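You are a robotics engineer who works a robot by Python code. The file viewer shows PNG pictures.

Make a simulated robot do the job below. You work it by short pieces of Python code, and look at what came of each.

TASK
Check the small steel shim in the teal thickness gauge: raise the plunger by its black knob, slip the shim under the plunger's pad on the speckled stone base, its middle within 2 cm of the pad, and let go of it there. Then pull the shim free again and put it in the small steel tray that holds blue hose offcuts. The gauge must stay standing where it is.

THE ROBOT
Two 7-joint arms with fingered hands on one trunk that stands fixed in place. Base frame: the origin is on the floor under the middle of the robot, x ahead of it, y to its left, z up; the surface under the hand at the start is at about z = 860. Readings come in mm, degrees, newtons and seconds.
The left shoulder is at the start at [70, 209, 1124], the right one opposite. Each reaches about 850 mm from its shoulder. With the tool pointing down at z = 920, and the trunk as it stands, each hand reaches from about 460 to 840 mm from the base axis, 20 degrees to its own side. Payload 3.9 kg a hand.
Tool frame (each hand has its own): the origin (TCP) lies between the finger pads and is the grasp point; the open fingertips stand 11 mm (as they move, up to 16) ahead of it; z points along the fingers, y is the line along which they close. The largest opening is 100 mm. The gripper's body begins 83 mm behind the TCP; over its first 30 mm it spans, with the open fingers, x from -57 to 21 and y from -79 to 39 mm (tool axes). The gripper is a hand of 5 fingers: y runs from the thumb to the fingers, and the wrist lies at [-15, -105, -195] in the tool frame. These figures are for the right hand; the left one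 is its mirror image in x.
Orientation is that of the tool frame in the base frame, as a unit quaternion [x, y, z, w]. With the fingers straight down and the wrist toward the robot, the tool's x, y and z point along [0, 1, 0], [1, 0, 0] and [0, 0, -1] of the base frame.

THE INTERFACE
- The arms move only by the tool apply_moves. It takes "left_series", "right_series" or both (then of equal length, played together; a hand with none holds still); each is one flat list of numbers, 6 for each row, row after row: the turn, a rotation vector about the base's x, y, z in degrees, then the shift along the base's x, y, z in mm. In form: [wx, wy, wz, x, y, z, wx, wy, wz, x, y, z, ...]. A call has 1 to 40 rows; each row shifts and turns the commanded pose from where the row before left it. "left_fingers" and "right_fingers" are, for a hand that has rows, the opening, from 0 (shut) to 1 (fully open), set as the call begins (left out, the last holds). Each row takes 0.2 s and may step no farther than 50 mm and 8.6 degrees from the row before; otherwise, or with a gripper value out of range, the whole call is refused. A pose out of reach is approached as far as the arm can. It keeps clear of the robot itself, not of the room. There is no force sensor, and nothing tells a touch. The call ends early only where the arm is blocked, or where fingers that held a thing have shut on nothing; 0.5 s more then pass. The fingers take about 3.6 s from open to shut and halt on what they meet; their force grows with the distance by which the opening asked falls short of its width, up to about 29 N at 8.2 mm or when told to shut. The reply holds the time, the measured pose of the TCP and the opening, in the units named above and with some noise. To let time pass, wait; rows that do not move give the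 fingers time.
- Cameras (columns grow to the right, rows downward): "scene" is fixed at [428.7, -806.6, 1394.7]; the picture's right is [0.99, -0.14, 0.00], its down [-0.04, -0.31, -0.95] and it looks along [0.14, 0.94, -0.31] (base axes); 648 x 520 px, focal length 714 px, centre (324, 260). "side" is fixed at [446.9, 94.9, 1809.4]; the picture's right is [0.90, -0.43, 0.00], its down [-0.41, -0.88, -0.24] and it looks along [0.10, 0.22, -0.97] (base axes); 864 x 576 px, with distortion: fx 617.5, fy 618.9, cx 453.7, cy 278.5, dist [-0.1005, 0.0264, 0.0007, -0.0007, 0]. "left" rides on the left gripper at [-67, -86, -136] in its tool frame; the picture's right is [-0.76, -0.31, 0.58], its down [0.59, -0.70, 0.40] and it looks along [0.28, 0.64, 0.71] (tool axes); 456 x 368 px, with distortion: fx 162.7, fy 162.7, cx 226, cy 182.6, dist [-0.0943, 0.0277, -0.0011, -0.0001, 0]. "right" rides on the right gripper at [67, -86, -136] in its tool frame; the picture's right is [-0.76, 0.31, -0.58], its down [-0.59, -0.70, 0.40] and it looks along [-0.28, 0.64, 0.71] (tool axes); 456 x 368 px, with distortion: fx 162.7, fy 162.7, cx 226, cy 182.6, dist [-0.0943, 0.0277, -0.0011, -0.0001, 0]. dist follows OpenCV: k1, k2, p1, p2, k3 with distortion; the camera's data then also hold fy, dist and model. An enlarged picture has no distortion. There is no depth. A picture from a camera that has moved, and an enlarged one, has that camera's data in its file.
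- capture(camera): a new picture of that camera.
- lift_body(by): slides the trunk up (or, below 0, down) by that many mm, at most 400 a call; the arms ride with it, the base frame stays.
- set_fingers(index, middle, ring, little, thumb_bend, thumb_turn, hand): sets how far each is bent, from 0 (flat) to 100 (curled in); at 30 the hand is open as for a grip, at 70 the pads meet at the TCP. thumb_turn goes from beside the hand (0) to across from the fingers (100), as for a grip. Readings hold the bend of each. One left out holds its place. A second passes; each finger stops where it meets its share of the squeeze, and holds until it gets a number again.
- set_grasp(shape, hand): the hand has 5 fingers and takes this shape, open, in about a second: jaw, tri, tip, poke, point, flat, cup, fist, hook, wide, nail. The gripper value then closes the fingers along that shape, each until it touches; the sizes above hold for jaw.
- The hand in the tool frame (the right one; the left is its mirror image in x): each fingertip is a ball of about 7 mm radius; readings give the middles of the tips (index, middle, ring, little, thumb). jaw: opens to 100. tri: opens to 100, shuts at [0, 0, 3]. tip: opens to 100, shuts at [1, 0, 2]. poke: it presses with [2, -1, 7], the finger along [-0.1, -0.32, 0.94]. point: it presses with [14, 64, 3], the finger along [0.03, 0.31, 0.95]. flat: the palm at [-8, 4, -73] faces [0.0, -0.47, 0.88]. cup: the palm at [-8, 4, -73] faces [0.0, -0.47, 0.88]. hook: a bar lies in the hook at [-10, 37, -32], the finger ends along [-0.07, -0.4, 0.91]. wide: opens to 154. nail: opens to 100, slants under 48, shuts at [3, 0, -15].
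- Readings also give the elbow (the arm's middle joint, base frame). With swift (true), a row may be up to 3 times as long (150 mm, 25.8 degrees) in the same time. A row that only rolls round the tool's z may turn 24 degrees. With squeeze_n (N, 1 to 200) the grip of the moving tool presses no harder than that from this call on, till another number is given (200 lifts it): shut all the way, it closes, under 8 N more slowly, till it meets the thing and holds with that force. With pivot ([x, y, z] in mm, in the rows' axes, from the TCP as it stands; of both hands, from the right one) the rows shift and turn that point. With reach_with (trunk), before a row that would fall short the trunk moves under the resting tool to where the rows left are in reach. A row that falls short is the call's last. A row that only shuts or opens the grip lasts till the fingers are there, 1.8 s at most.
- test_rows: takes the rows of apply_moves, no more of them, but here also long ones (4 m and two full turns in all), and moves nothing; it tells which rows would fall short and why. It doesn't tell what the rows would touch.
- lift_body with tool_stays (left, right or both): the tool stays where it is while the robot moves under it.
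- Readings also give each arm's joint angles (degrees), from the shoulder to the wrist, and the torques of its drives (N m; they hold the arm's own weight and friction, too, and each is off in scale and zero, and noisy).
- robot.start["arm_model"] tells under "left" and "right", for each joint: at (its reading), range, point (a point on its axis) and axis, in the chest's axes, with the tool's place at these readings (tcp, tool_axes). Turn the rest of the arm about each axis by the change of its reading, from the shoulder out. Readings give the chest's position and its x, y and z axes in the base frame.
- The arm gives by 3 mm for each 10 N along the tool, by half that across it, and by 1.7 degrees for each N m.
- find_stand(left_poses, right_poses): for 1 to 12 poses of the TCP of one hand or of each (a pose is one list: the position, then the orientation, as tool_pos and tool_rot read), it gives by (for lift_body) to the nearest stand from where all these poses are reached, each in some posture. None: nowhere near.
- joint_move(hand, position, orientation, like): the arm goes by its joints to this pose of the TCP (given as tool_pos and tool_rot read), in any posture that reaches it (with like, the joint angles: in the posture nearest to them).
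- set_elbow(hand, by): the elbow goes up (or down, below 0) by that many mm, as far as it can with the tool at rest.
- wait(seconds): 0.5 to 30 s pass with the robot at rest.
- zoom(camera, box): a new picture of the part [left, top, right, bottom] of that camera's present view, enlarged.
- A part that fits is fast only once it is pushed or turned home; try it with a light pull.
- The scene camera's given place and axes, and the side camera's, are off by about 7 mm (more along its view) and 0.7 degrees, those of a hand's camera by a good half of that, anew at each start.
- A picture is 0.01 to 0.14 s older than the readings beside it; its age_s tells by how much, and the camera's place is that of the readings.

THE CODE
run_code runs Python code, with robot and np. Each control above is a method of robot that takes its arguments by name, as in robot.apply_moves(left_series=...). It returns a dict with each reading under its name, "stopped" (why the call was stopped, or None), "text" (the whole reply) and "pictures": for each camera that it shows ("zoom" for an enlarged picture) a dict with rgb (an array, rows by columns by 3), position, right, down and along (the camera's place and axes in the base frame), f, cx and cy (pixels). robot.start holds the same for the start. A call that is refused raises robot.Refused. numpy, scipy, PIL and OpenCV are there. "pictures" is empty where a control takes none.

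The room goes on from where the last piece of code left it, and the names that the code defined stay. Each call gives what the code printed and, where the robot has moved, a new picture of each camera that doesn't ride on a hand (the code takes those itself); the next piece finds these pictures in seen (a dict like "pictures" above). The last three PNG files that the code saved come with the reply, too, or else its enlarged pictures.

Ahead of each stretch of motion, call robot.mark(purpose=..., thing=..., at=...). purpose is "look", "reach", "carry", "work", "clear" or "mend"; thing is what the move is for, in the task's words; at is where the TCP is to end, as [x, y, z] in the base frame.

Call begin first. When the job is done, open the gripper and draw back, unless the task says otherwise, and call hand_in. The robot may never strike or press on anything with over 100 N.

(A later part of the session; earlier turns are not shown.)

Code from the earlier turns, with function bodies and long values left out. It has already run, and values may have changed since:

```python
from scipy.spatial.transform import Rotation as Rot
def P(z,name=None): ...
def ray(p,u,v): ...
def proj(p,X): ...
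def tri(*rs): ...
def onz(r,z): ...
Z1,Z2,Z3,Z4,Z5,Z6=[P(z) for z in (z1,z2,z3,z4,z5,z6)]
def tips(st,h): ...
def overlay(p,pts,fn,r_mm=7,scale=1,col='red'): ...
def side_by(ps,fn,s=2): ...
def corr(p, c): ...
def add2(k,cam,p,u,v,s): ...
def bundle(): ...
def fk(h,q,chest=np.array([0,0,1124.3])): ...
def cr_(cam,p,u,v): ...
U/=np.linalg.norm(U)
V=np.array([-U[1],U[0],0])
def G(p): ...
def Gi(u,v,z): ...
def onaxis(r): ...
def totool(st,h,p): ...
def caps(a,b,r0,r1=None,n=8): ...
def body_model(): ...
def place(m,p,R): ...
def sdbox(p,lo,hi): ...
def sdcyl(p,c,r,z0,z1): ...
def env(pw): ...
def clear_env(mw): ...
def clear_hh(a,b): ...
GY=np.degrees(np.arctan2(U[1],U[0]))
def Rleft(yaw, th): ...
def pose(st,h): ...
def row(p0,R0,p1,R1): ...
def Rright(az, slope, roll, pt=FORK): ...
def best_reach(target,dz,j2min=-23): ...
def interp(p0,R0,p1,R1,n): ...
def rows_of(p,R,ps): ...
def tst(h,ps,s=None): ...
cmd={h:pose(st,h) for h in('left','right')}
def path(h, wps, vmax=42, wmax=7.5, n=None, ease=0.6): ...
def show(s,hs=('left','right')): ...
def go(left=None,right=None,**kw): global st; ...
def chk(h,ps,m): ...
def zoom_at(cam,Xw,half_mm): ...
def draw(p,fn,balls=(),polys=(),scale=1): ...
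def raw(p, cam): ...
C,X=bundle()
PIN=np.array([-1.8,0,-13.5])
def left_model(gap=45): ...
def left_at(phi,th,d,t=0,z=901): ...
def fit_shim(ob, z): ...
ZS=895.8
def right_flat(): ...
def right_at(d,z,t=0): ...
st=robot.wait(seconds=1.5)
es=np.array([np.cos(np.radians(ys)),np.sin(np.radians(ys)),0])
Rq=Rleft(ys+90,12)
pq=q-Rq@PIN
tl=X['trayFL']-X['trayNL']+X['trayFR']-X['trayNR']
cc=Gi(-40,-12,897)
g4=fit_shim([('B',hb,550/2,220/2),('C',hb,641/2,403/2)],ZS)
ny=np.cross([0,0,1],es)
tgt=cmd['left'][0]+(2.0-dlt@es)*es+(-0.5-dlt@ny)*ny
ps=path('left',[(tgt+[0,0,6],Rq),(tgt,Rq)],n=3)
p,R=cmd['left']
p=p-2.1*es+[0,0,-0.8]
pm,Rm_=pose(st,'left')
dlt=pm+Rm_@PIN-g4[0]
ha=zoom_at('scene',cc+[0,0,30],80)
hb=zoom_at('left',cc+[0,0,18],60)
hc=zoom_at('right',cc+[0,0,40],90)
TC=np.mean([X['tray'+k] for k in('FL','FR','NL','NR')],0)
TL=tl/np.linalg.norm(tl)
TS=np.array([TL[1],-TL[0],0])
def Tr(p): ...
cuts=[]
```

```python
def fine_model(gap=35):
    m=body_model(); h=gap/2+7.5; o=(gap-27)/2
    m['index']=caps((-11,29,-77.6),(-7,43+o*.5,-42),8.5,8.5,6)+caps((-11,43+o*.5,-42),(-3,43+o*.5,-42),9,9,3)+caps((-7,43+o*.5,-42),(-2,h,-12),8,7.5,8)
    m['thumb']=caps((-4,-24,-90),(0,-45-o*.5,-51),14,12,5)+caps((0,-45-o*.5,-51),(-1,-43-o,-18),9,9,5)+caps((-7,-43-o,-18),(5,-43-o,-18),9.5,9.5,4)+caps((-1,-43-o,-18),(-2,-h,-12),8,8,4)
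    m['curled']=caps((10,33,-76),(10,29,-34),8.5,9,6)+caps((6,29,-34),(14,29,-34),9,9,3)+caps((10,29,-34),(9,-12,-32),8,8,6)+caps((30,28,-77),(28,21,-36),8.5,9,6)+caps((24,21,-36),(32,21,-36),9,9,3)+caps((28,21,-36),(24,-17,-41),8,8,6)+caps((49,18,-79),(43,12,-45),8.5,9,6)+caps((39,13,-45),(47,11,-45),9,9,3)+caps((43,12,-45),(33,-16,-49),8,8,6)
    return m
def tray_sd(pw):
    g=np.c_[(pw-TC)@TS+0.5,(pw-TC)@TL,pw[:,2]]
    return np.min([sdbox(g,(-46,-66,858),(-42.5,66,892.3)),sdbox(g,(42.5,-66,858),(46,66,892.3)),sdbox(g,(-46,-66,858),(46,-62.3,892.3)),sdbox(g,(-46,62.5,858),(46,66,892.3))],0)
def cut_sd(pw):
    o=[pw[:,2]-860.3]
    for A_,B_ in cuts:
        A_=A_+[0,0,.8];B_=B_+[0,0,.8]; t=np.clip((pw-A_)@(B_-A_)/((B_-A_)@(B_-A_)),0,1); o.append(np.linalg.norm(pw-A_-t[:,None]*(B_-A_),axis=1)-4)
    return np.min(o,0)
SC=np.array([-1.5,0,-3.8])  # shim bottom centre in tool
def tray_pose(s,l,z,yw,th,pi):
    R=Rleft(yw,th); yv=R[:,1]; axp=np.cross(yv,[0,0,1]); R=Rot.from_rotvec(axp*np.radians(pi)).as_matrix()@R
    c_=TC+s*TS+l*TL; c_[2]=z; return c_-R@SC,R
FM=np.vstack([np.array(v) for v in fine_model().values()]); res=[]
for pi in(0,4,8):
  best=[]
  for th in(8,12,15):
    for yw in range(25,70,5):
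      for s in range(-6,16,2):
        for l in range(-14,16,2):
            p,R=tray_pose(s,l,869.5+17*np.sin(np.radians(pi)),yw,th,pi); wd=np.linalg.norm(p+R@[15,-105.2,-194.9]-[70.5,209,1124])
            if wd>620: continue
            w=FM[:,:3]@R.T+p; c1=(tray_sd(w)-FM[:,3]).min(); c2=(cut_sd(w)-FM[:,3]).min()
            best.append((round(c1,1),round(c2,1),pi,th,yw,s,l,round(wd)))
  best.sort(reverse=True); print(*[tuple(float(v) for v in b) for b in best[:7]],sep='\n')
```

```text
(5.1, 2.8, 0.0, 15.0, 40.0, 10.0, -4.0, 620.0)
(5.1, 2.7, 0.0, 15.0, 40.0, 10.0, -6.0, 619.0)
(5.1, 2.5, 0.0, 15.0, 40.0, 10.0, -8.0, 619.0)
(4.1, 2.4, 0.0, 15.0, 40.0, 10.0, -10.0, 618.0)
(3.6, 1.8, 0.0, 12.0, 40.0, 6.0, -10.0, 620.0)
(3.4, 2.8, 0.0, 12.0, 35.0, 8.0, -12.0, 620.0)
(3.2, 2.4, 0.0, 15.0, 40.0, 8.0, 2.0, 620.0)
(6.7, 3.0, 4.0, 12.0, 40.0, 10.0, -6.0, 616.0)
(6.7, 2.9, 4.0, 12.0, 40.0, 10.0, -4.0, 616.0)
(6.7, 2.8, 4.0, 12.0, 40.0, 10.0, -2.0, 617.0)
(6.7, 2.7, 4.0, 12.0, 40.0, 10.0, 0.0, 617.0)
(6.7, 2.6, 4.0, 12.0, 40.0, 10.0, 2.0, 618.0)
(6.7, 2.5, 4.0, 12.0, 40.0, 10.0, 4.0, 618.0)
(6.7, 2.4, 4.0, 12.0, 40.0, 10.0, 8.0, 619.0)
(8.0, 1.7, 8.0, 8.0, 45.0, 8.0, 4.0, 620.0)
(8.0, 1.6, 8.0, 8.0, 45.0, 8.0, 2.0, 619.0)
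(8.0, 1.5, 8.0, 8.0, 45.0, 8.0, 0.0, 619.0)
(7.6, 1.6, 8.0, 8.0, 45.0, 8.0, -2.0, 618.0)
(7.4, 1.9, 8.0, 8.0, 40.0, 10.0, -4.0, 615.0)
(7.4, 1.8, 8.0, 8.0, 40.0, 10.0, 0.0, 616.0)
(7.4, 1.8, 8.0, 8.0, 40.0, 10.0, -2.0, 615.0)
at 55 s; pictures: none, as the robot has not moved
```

```python
pT,RT=tray_pose(9.5,-1,870.2,40,12,4)
p,R=cmd['left']
ps=path('left',[(p+[0,0,14]-12*U-45*V,Rleft(120,12)),(np.array([650,325,930.]),Rleft(70,12)),(pT+[-12,3,60],RT),(pT+[0,0,34],RT)],vmax=30,wmax=6.5)
full=ps+[(pT+[0,0,15],RT),(pT,RT)]
w={}
for q,Q in full:
    for k,v in clear_env(place(fine_model(27),q,Q)).items(): w[k]=min(w.get(k,1e9),v[0])
tr=min((tray_sd(FM[:,:3]@Q.T+q)-FM[:,3]).min() for q,Q in full)
hh=min(clear_hh(place(fine_model(),*l),place(right_flat(),*cmd['right']))[0] for l in full)
txt=robot.test_rows(left_series=rows_of(*cmd['left'],full))['text'].split('\n')[0]
print(len(ps),w,tr,hh,txt); print(np.array([q for q,_ in ps]))
assert txt.startswith('every') and min(w.values())>8 and tr>5 and hh>50
robot.mark(purpose='carry',thing='small steel shim',at=[float(v) for v in pT])
go(left=ps)
ha=zoom_at('scene',TC+[0,0,15],110); hb=zoom_at('left',TC+[0,0,-10],110); hs=zoom_at('side',TC,110)
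rim=[TC+a_*TS+b_*TL for a_,b_ in[(-43,-62.5),(42,-62.5),(42,62.5),(-43,62.5)]]
draw(ha,'a.png',[],[rim],1.5);draw(hb,'b.png',[],[rim],2);draw(hs,'c.png',[],[rim])
```

```text
19 {'head': 11.1, 'btn': 16.4, 'arm': 56.3, 'col': 113.2, 'mach': 76.8, 'mtop': 101.9, 'clamp': 96.9, 'mknob': 136.2} 6.525539478935277 131.6 every row is in reach
[[556.8 435.5 911.6]
 [560.7 422.4 915.2]
 [566.3 409.7 918.3]
 [573.4 397.6 920.9]
 [581.8 386.1 923. ]
 [591.4 375.4 924.7]
 [601.9 365.5 925.9]
 [613.4 356.  926.9]
 [626.8 346.3 927.6]
 [642.4 336.4 928.3]
 [660.2 326.5 928.6]
 [680.6 316.7 928.7]
 [703.8 307.2 928.5]
 [728.4 298.4 927.9]
 [751.2 290.8 926.1]
 [771.4 284.  922.6]
 [788.2 278.6 916.9]
 [800.5 274.7 909.1]
 [807.1 272.8 900.2]]
["left joints allow a turn about the tool's z of: [60.0, -10.0]"]
t 58.9 stopped None chest [1.0, 0.2, 1124.2]
left pos [805.9 271.6 898.4] err [-1.2 -1.2 -1.8] rot err [-0.1 -0.1 -0.1] gap 26.9 bend [71.0, 99.0, 100.0, 100.0, 47.0, 100.0]
  tips [[-2.8, 20.0, -13.6], [7.8, -14.7, -45.1], [22.9, -19.5, -52.0], [32.8, -16.8, -59.1], [-1.6, -22.8, -14.6]]
  q [105.0, 7.8, 13.8, 36.6, -38.9, -40.7, 77.7] tau [23.95, -2.16, 3.37, -8.97, -0.46, 0.46, 0.03] elbow [354.8, 241.9, 1171.1]
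at 59 s; pictures: scene, side, a.png, b.png, c.png
```

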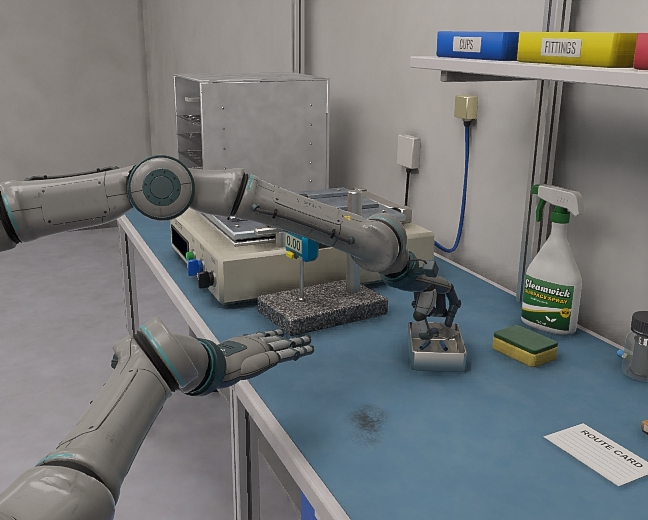

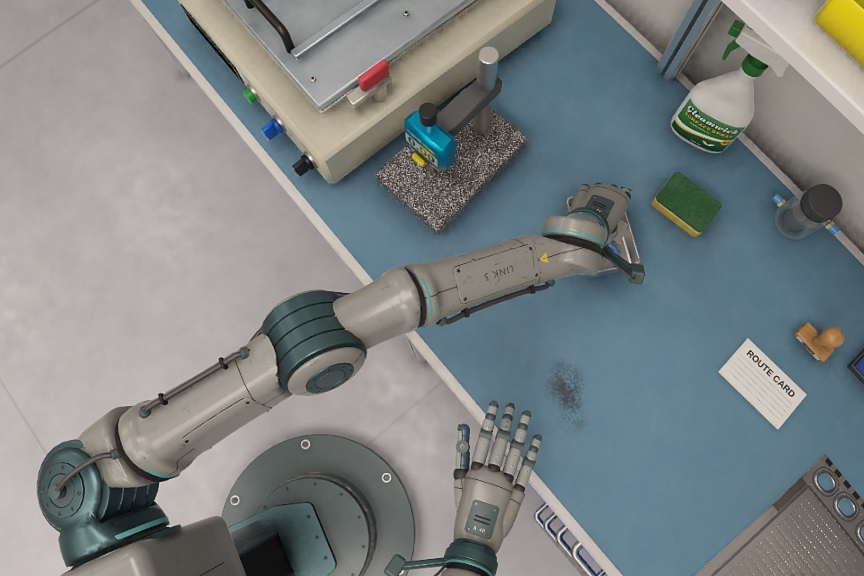

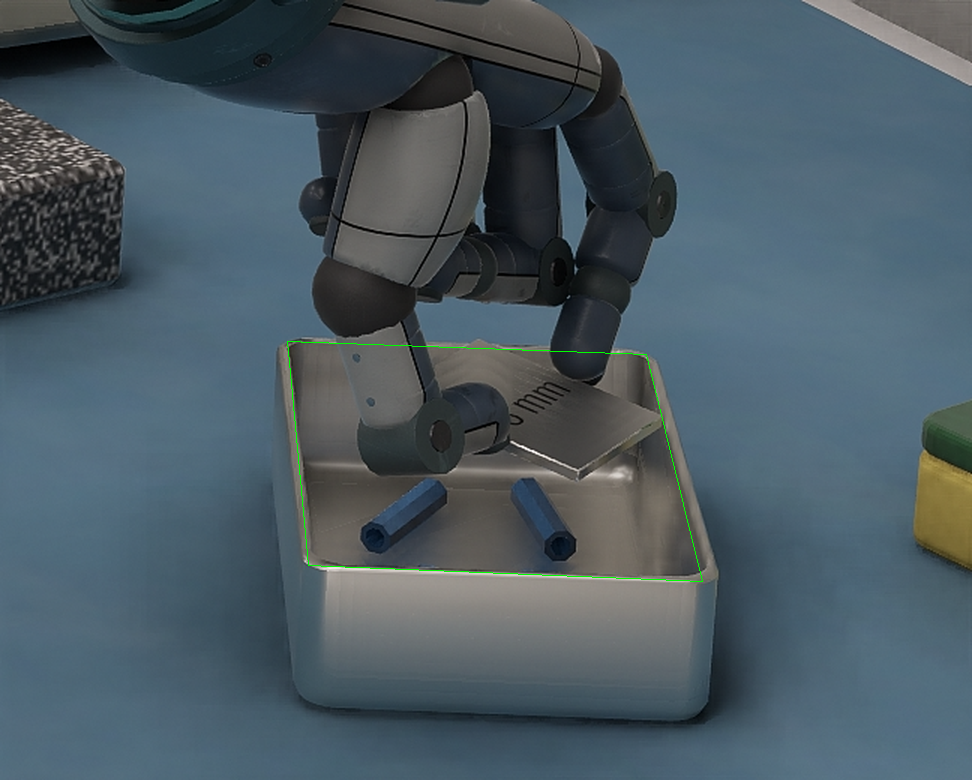

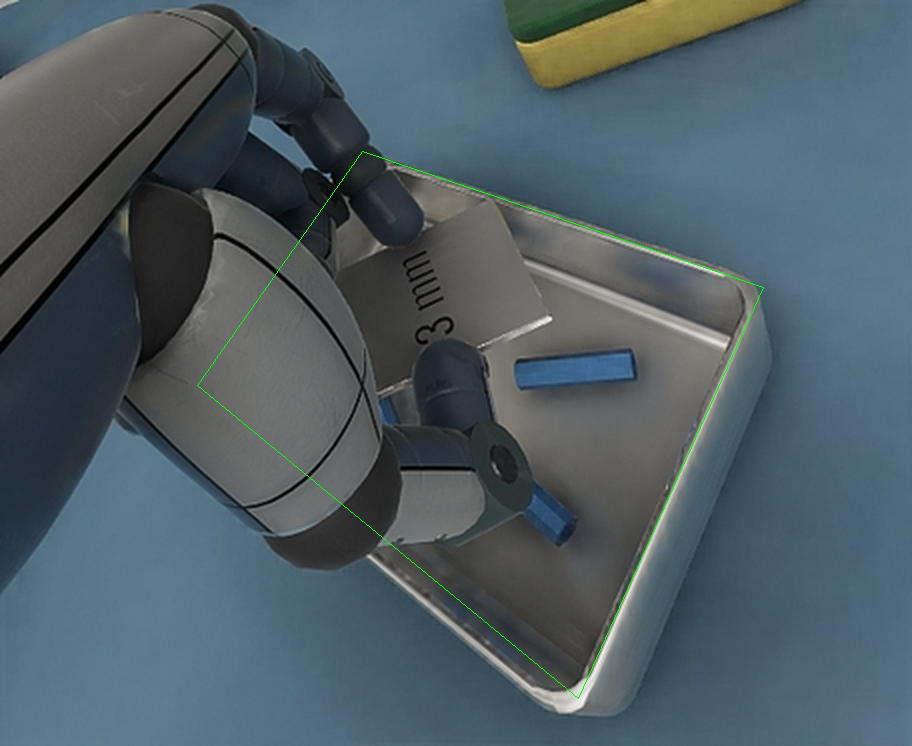

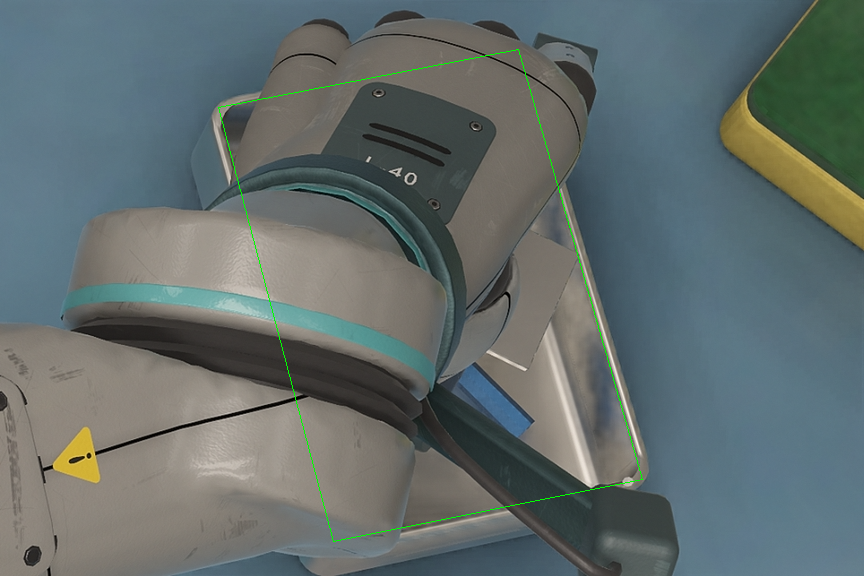

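```python
qB=tri(ray(ha,659/1.5,413/1.5),ray(hb,493/2,199/2),ray(hs,578,254)); qC=tri(ray(ha,579/1.5,471/1.5),ray(hb,552/2,318/2),ray(hs,526,368))
qT=tri(ray(ha,441/1.5,435/1.5),ray(hb,503/2,462/2))
print(Tr(qB[0]),qB[1],Tr(qC[0]),qC[1],'thumb IP face',Tr(qT[0]),totool(st,'left',qT[0]),qT[1])
pm,Rm_=pose(st,'left'); w=FM[:,:3]@Rm_.T+pm-[0,0,32]
for ds in(0,-1,-2,-3): 
    d_=tray_sd(w+ds*TS)-FM[:,3]; print(ds,d_.min(),FM[d_.argmin()])
```

```text
[ 37.2  -0.6 903.8] [0.7, 1.5, 0.8] [ 16.5 -28.3 900.8] [1.3, 1.5, 0.3] thumb IP face [-15.5 -39.8 913.5] [ -7.4 -43.5 -17. ] [1.4, 1.4]
0 5.874688830321144 [ 47.  11. -45.   9.]
-1 5.089006104567886 [ 47.  11. -45.   9.]
-2 4.096756044119868 [  5.  -47.  -18.    9.5]
-3 3.0967626279461165 [  5.  -47.  -18.    9.5]
at 59 s; pictures: none, as the robot has not moved
```

```python
p,R=cmd['left']; pf=p+[0,0,-32]-0.5*TS
robot.mark(purpose='carry',thing='small steel shim',at=[float(v) for v in pf])
go(left=[(p+(pf-p)*t,R) for t in(.2,.48,.74,.91,1)])
ha=zoom_at('scene',TC+[0,0,5],110); hb=zoom_at('left',TC+[0,0,-15],100); hs=zoom_at('side',TC,110)
draw(ha,'a.png',[],[rim],1.5);draw(hb,'b.png',[],[rim],2);draw(hs,'c.png',[],[rim])
```

```text
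["left joints allow a turn about the tool's z of: [50.0, -10.0]"]
t 60.3 stopped None chest [0.9, 0.0, 1124.2]
left pos [806.9 272.  867.5] err [ 0.2 -0.9 -0.7] rot err [-0.1 -0.1 -0.1] gap 26.0 bend [71.0, 97.0, 99.0, 100.0, 47.0, 100.0]
  tips [[-1.9, 20.5, -13.9], [7.5, -14.7, -41.2], [22.6, -19.0, -49.4], [32.4, -16.7, -57.4], [-1.6, -22.8, -14.6]]
  q [99.9, 7.0, 13.4, 32.3, -38.7, -39.3, 77.3] tau [24.66, -1.08, 2.65, -8.88, -0.63, 0.55, 0.07] elbow [355.9, 239.2, 1144.5]
at 61 s; pictures: scene, side, a.png, b.png, c.png
```

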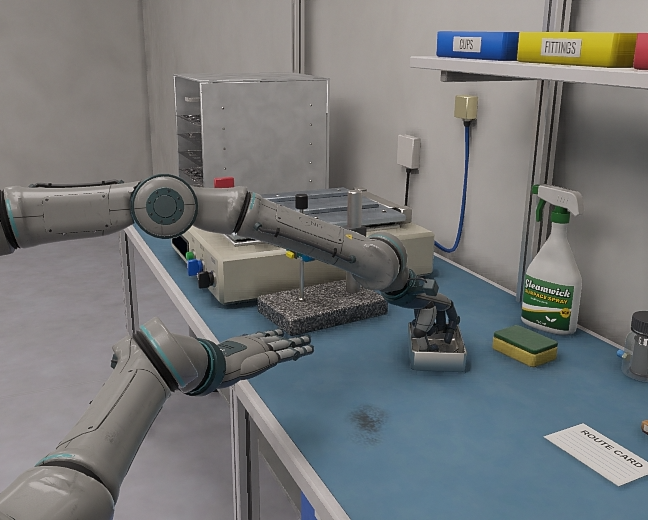

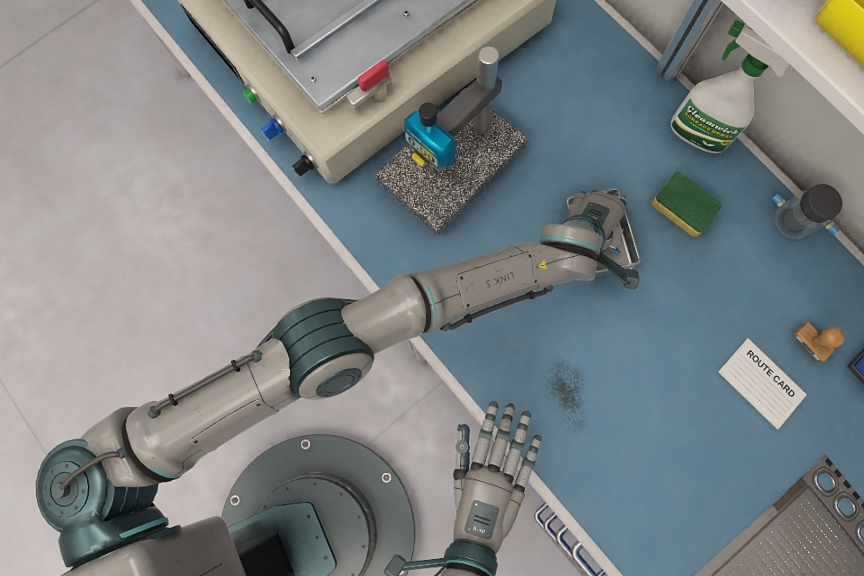

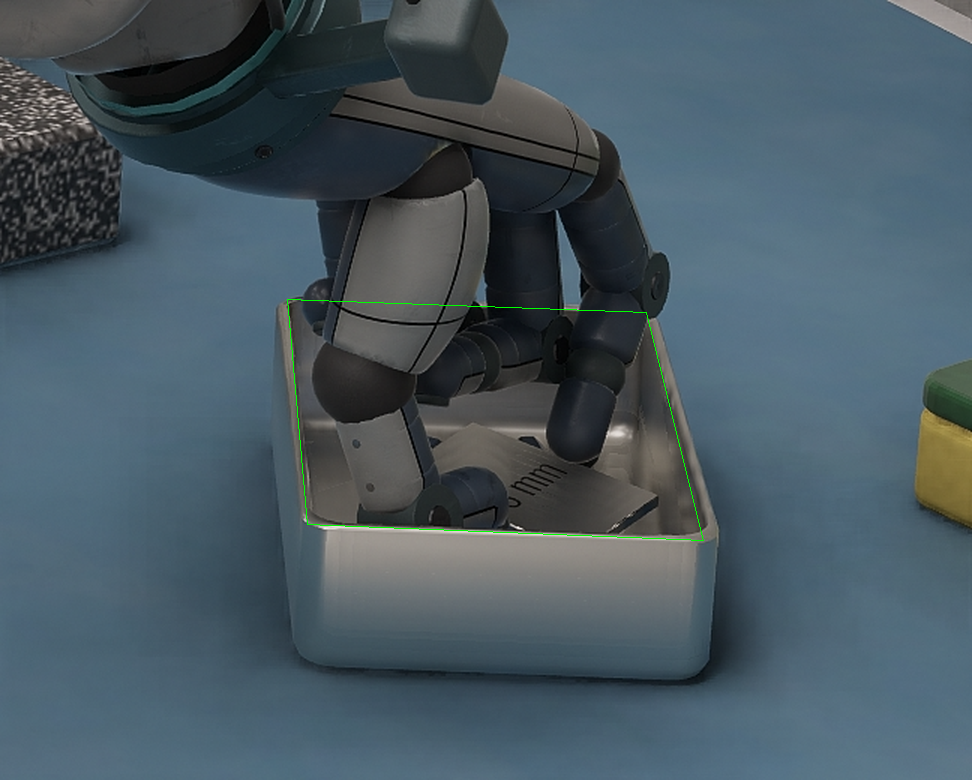

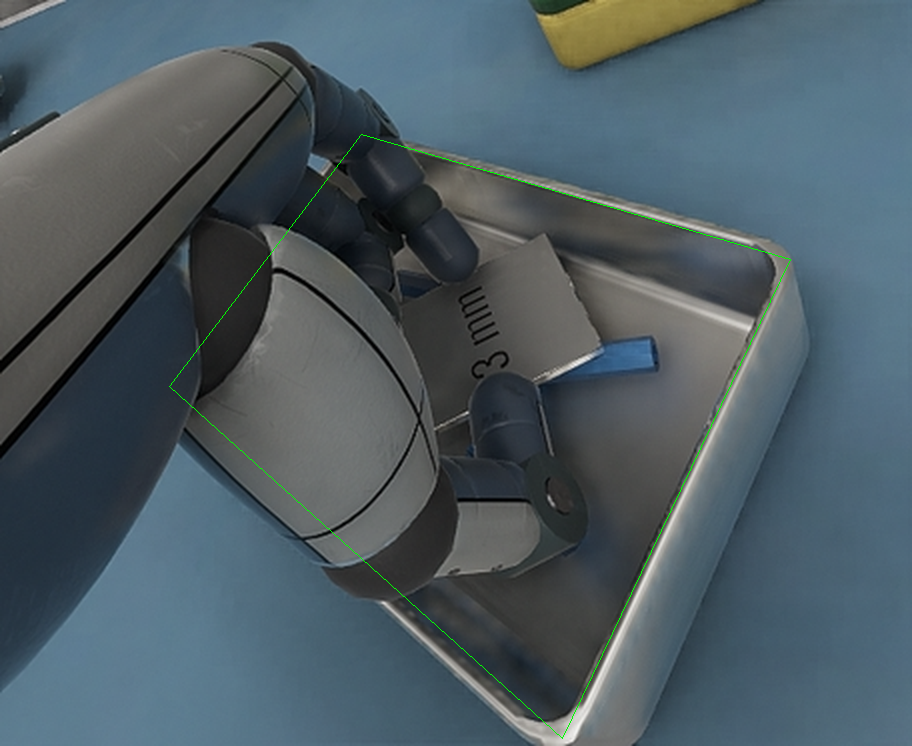

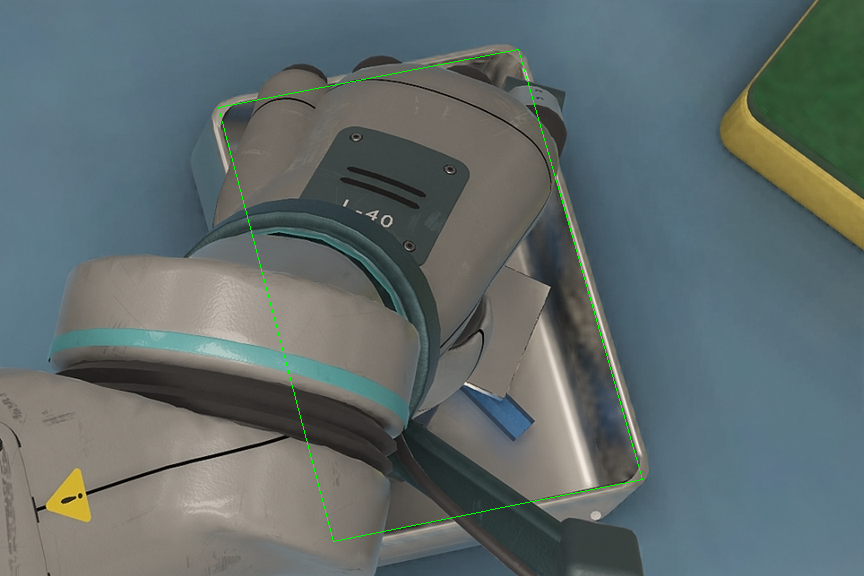

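```python
pend=np.array([700,262,1000.])
robot.mark(purpose='clear',thing='small steel shim',at=[float(v) for v in pend])
go(left=[cmd['left']],left_fingers=0.36)
ha=zoom_at('scene',TC+[0,0,5],110); hb=zoom_at('left',TC+[0,0,-15],100)
draw(ha,'a.png',[],[rim],1.5);draw(hb,'b.png',[],[rim],2)
```

```text
["left joints allow a turn about the tool's z of: [50.0, -10.0]"]
t 61.9 stopped None chest [0.8, 0.0, 1124.2]
left pos [806.8 272.4 867.1] err [ 0.1 -0.5 -1.1] rot err [-0.  -0.2  0.2] gap 36.3 bend [66.0, 92.0, 95.0, 97.0, 45.0, 100.0]
  tips [[-2.4, 26.2, -13.3], [8.8, -11.7, -33.0], [24.4, -17.3, -43.3], [32.6, -17.2, -50.1], [-2.5, -25.8, -15.5]]
  q [99.8, 7.0, 13.3, 32.3, -38.7, -39.2, 77.3] tau [23.97, -1.9, 3.05, -9.03, -0.52, 0.51, -0.02] elbow [355.9, 239.2, 1144.5]
at 62 s; pictures: scene, side, a.png, b.png
```

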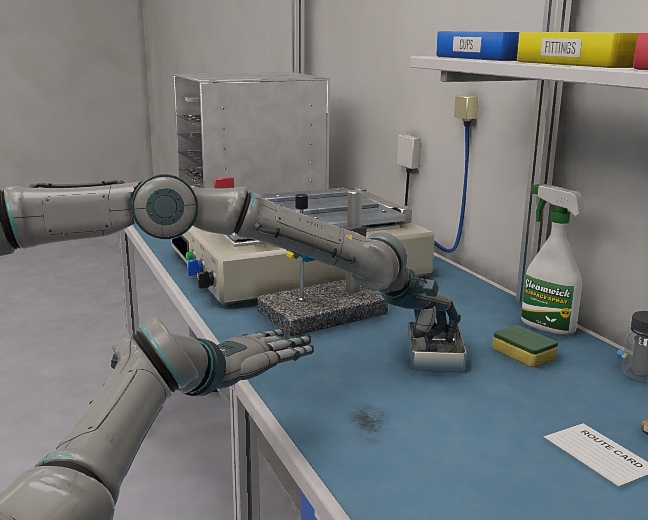

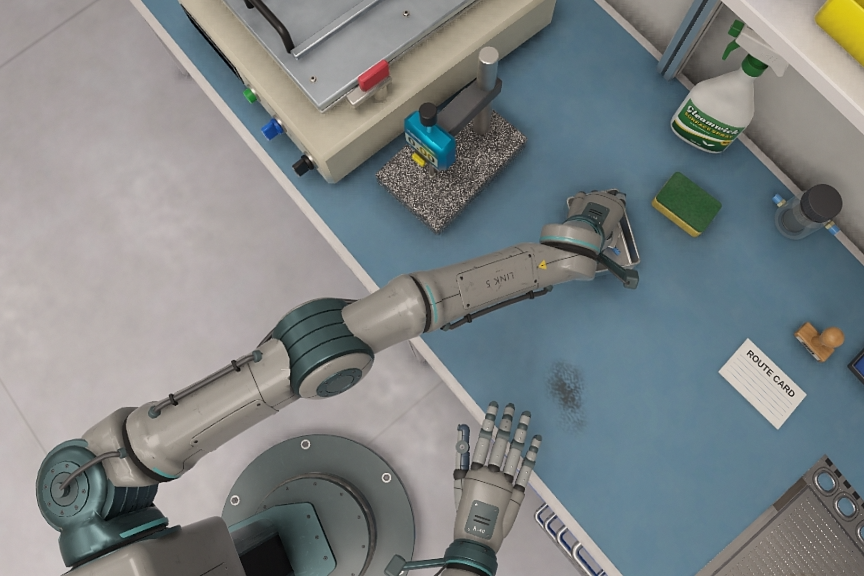

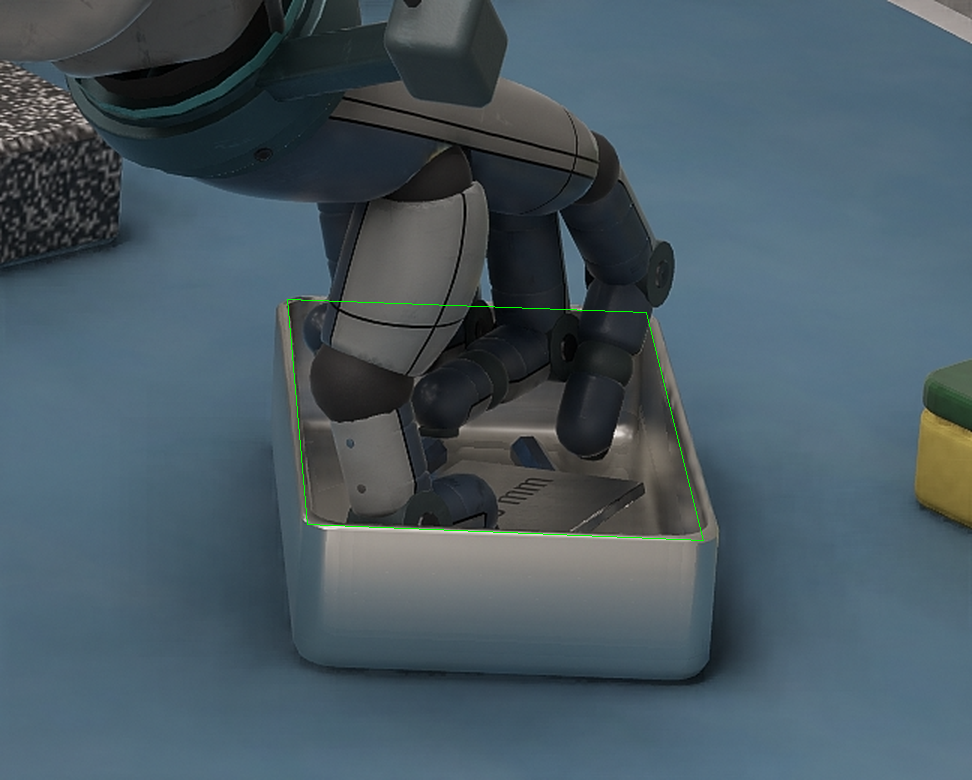

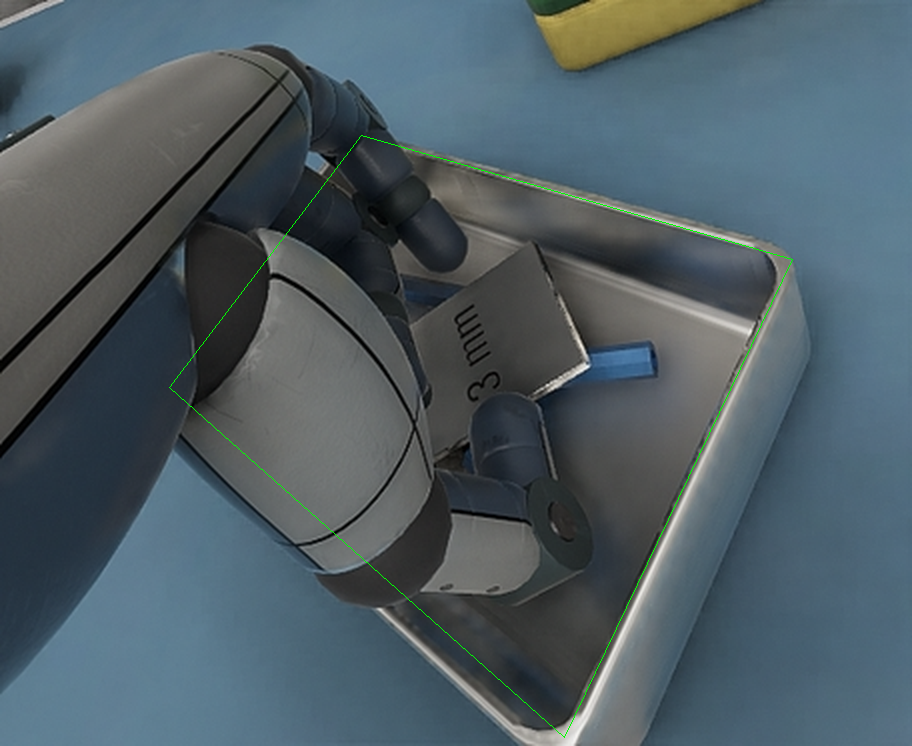

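```python
p,R=cmd['left']
go(left=[(p+[0,0,h],R) for h in(6,18,34,52)])
p,R=cmd['left']
ps=path('left',[(p+[-10,0,50],R),(pend,R)]); chk('left',ps,left_model(100))
go(left=ps,left_fingers=1.0)
ha=zoom_at('scene',TC+[0,0,-10],100); hb=zoom_at('left',TC+[0,0,-20],100)
e1=P(robot.zoom(camera='scene',box=[240,170,420,350])); e2=P(robot.zoom(camera='side',box=[360,30,560,250]))
draw(ha,'a.png',[],[rim],1.5);draw(hb,'b.png',[],[rim],2); side_by([Z1,e1],'c.png',1)
```

```text
["left joints allow a turn about the tool's z of: [60.0, -10.0]"]
t 63.2 stopped None chest [0.7, 0.0, 1124.2]
left pos [808.6 272.8 920.3] err [ 1.9 -0.1  0.1] rot err [ 0.  -0.1  0.2] gap 36.3 bend [66.0, 91.0, 94.0, 96.0, 45.0, 100.0]
  tips [[-2.4, 26.2, -13.3], [8.8, -11.7, -33.0], [24.7, -16.5, -42.4], [32.6, -16.3, -49.5], [-2.5, -25.8, -15.5]]
  q [106.4, 7.7, 14.0, 35.7, -36.5, -43.1, 76.1] tau [24.43, -2.35, 2.93, -8.71, -0.56, 0.41, 0.06] elbow [353.9, 240.4, 1176.6]
5 rows; {} every row is in reach
["left joints allow a turn about the tool's z of: [120.0, -70.0]"]
t 64.7 stopped None chest [0.7, 0.1, 1124.1]
left pos [ 699.1  261.9 1002.8] err [-0.9 -0.1  2.8] rot err [ 0.  -0.1  0. ] gap 99.1 bend [30.0, 91.0, 94.0, 96.0, 28.0, 98.0]
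  tips [[-0.6, 56.2, -0.5], [9.2, -12.5, -32.1], [24.7, -16.5, -42.4], [32.6, -16.3, -49.5], [-0.2, -57.8, 3.2]]
  q [141.9, 7.5, 4.3, 83.7, -47.9, -32.3, 91.6] tau [18.82, -2.14, 3.35, -8.88, -0.43, 0.29, -0.01] elbow [270.8, 242.8, 1329.8]
at 65 s; pictures: scene, side, a.png, b.png, c.png
```

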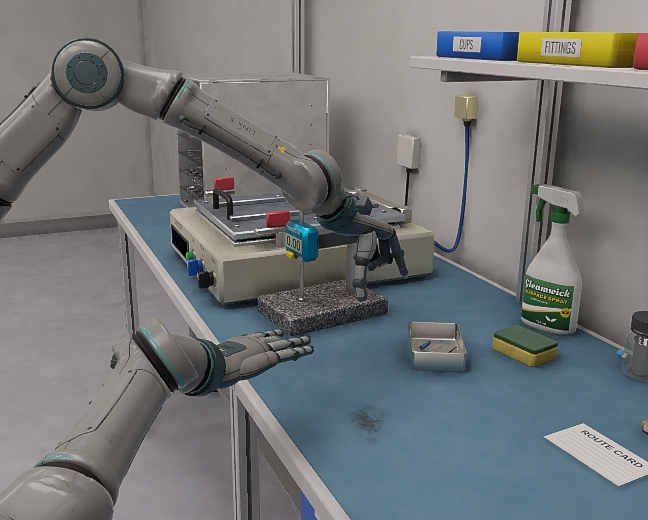

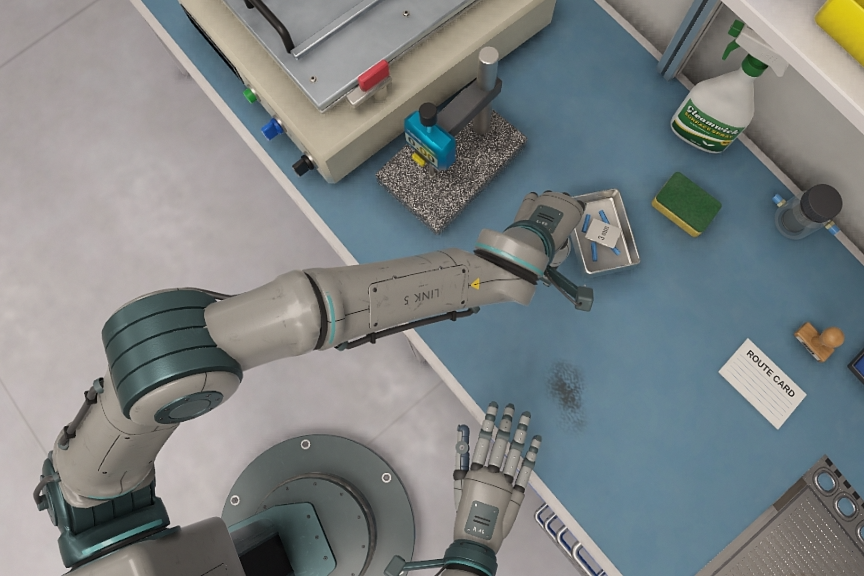

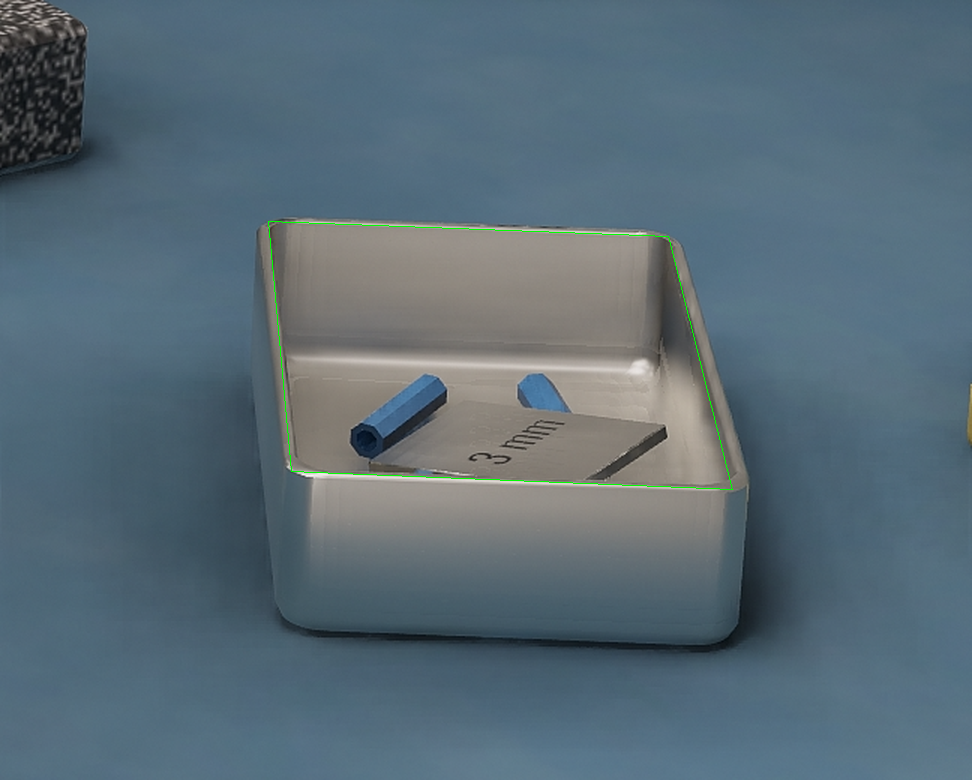

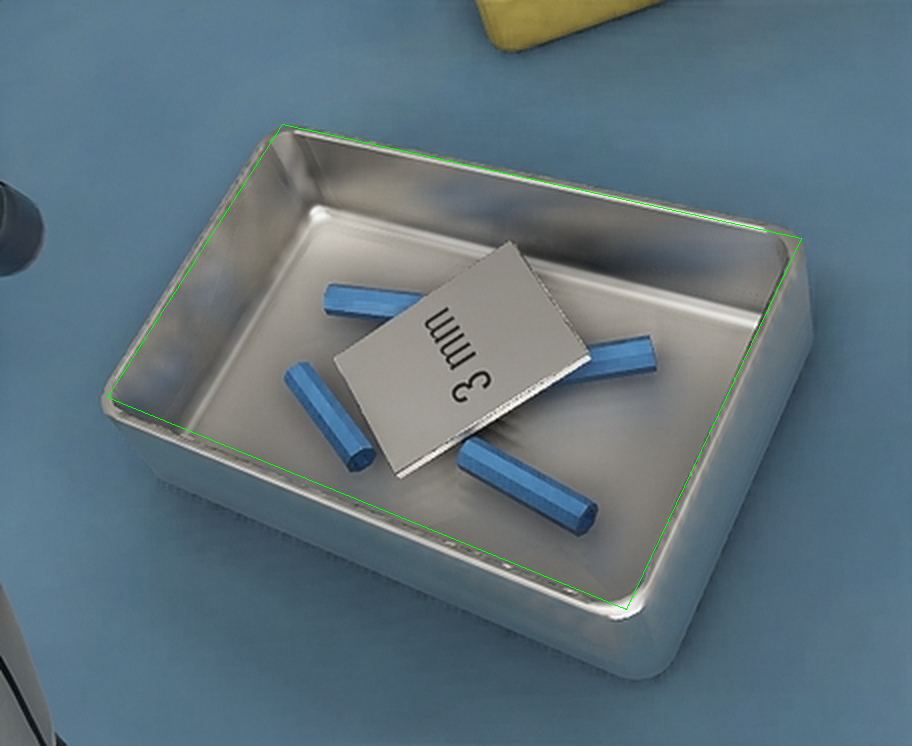

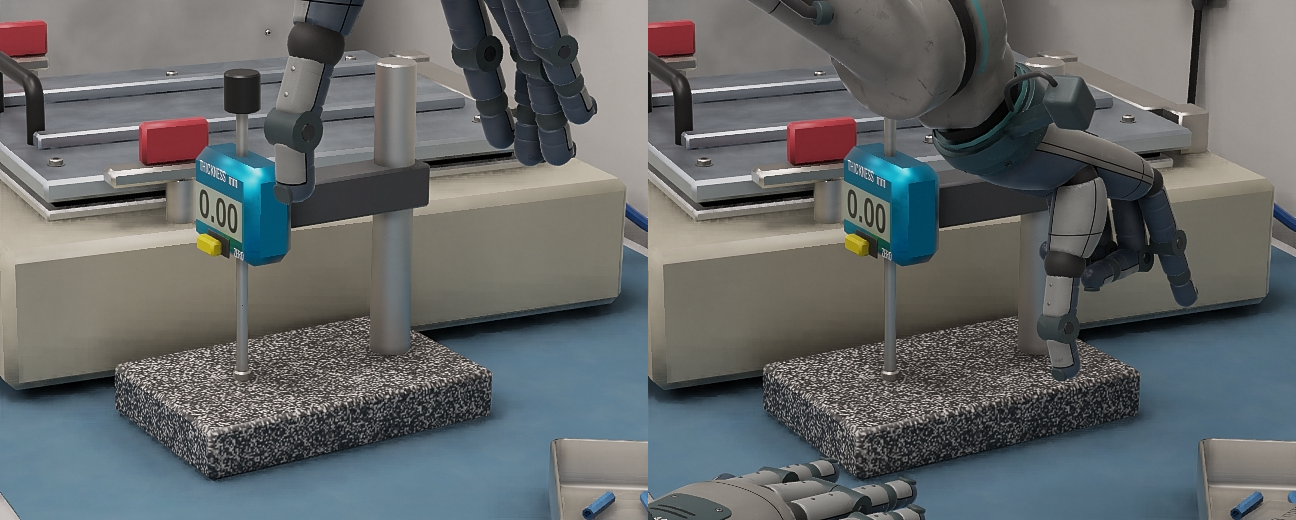

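Request:
hand_in()

```text
Handed in.
```

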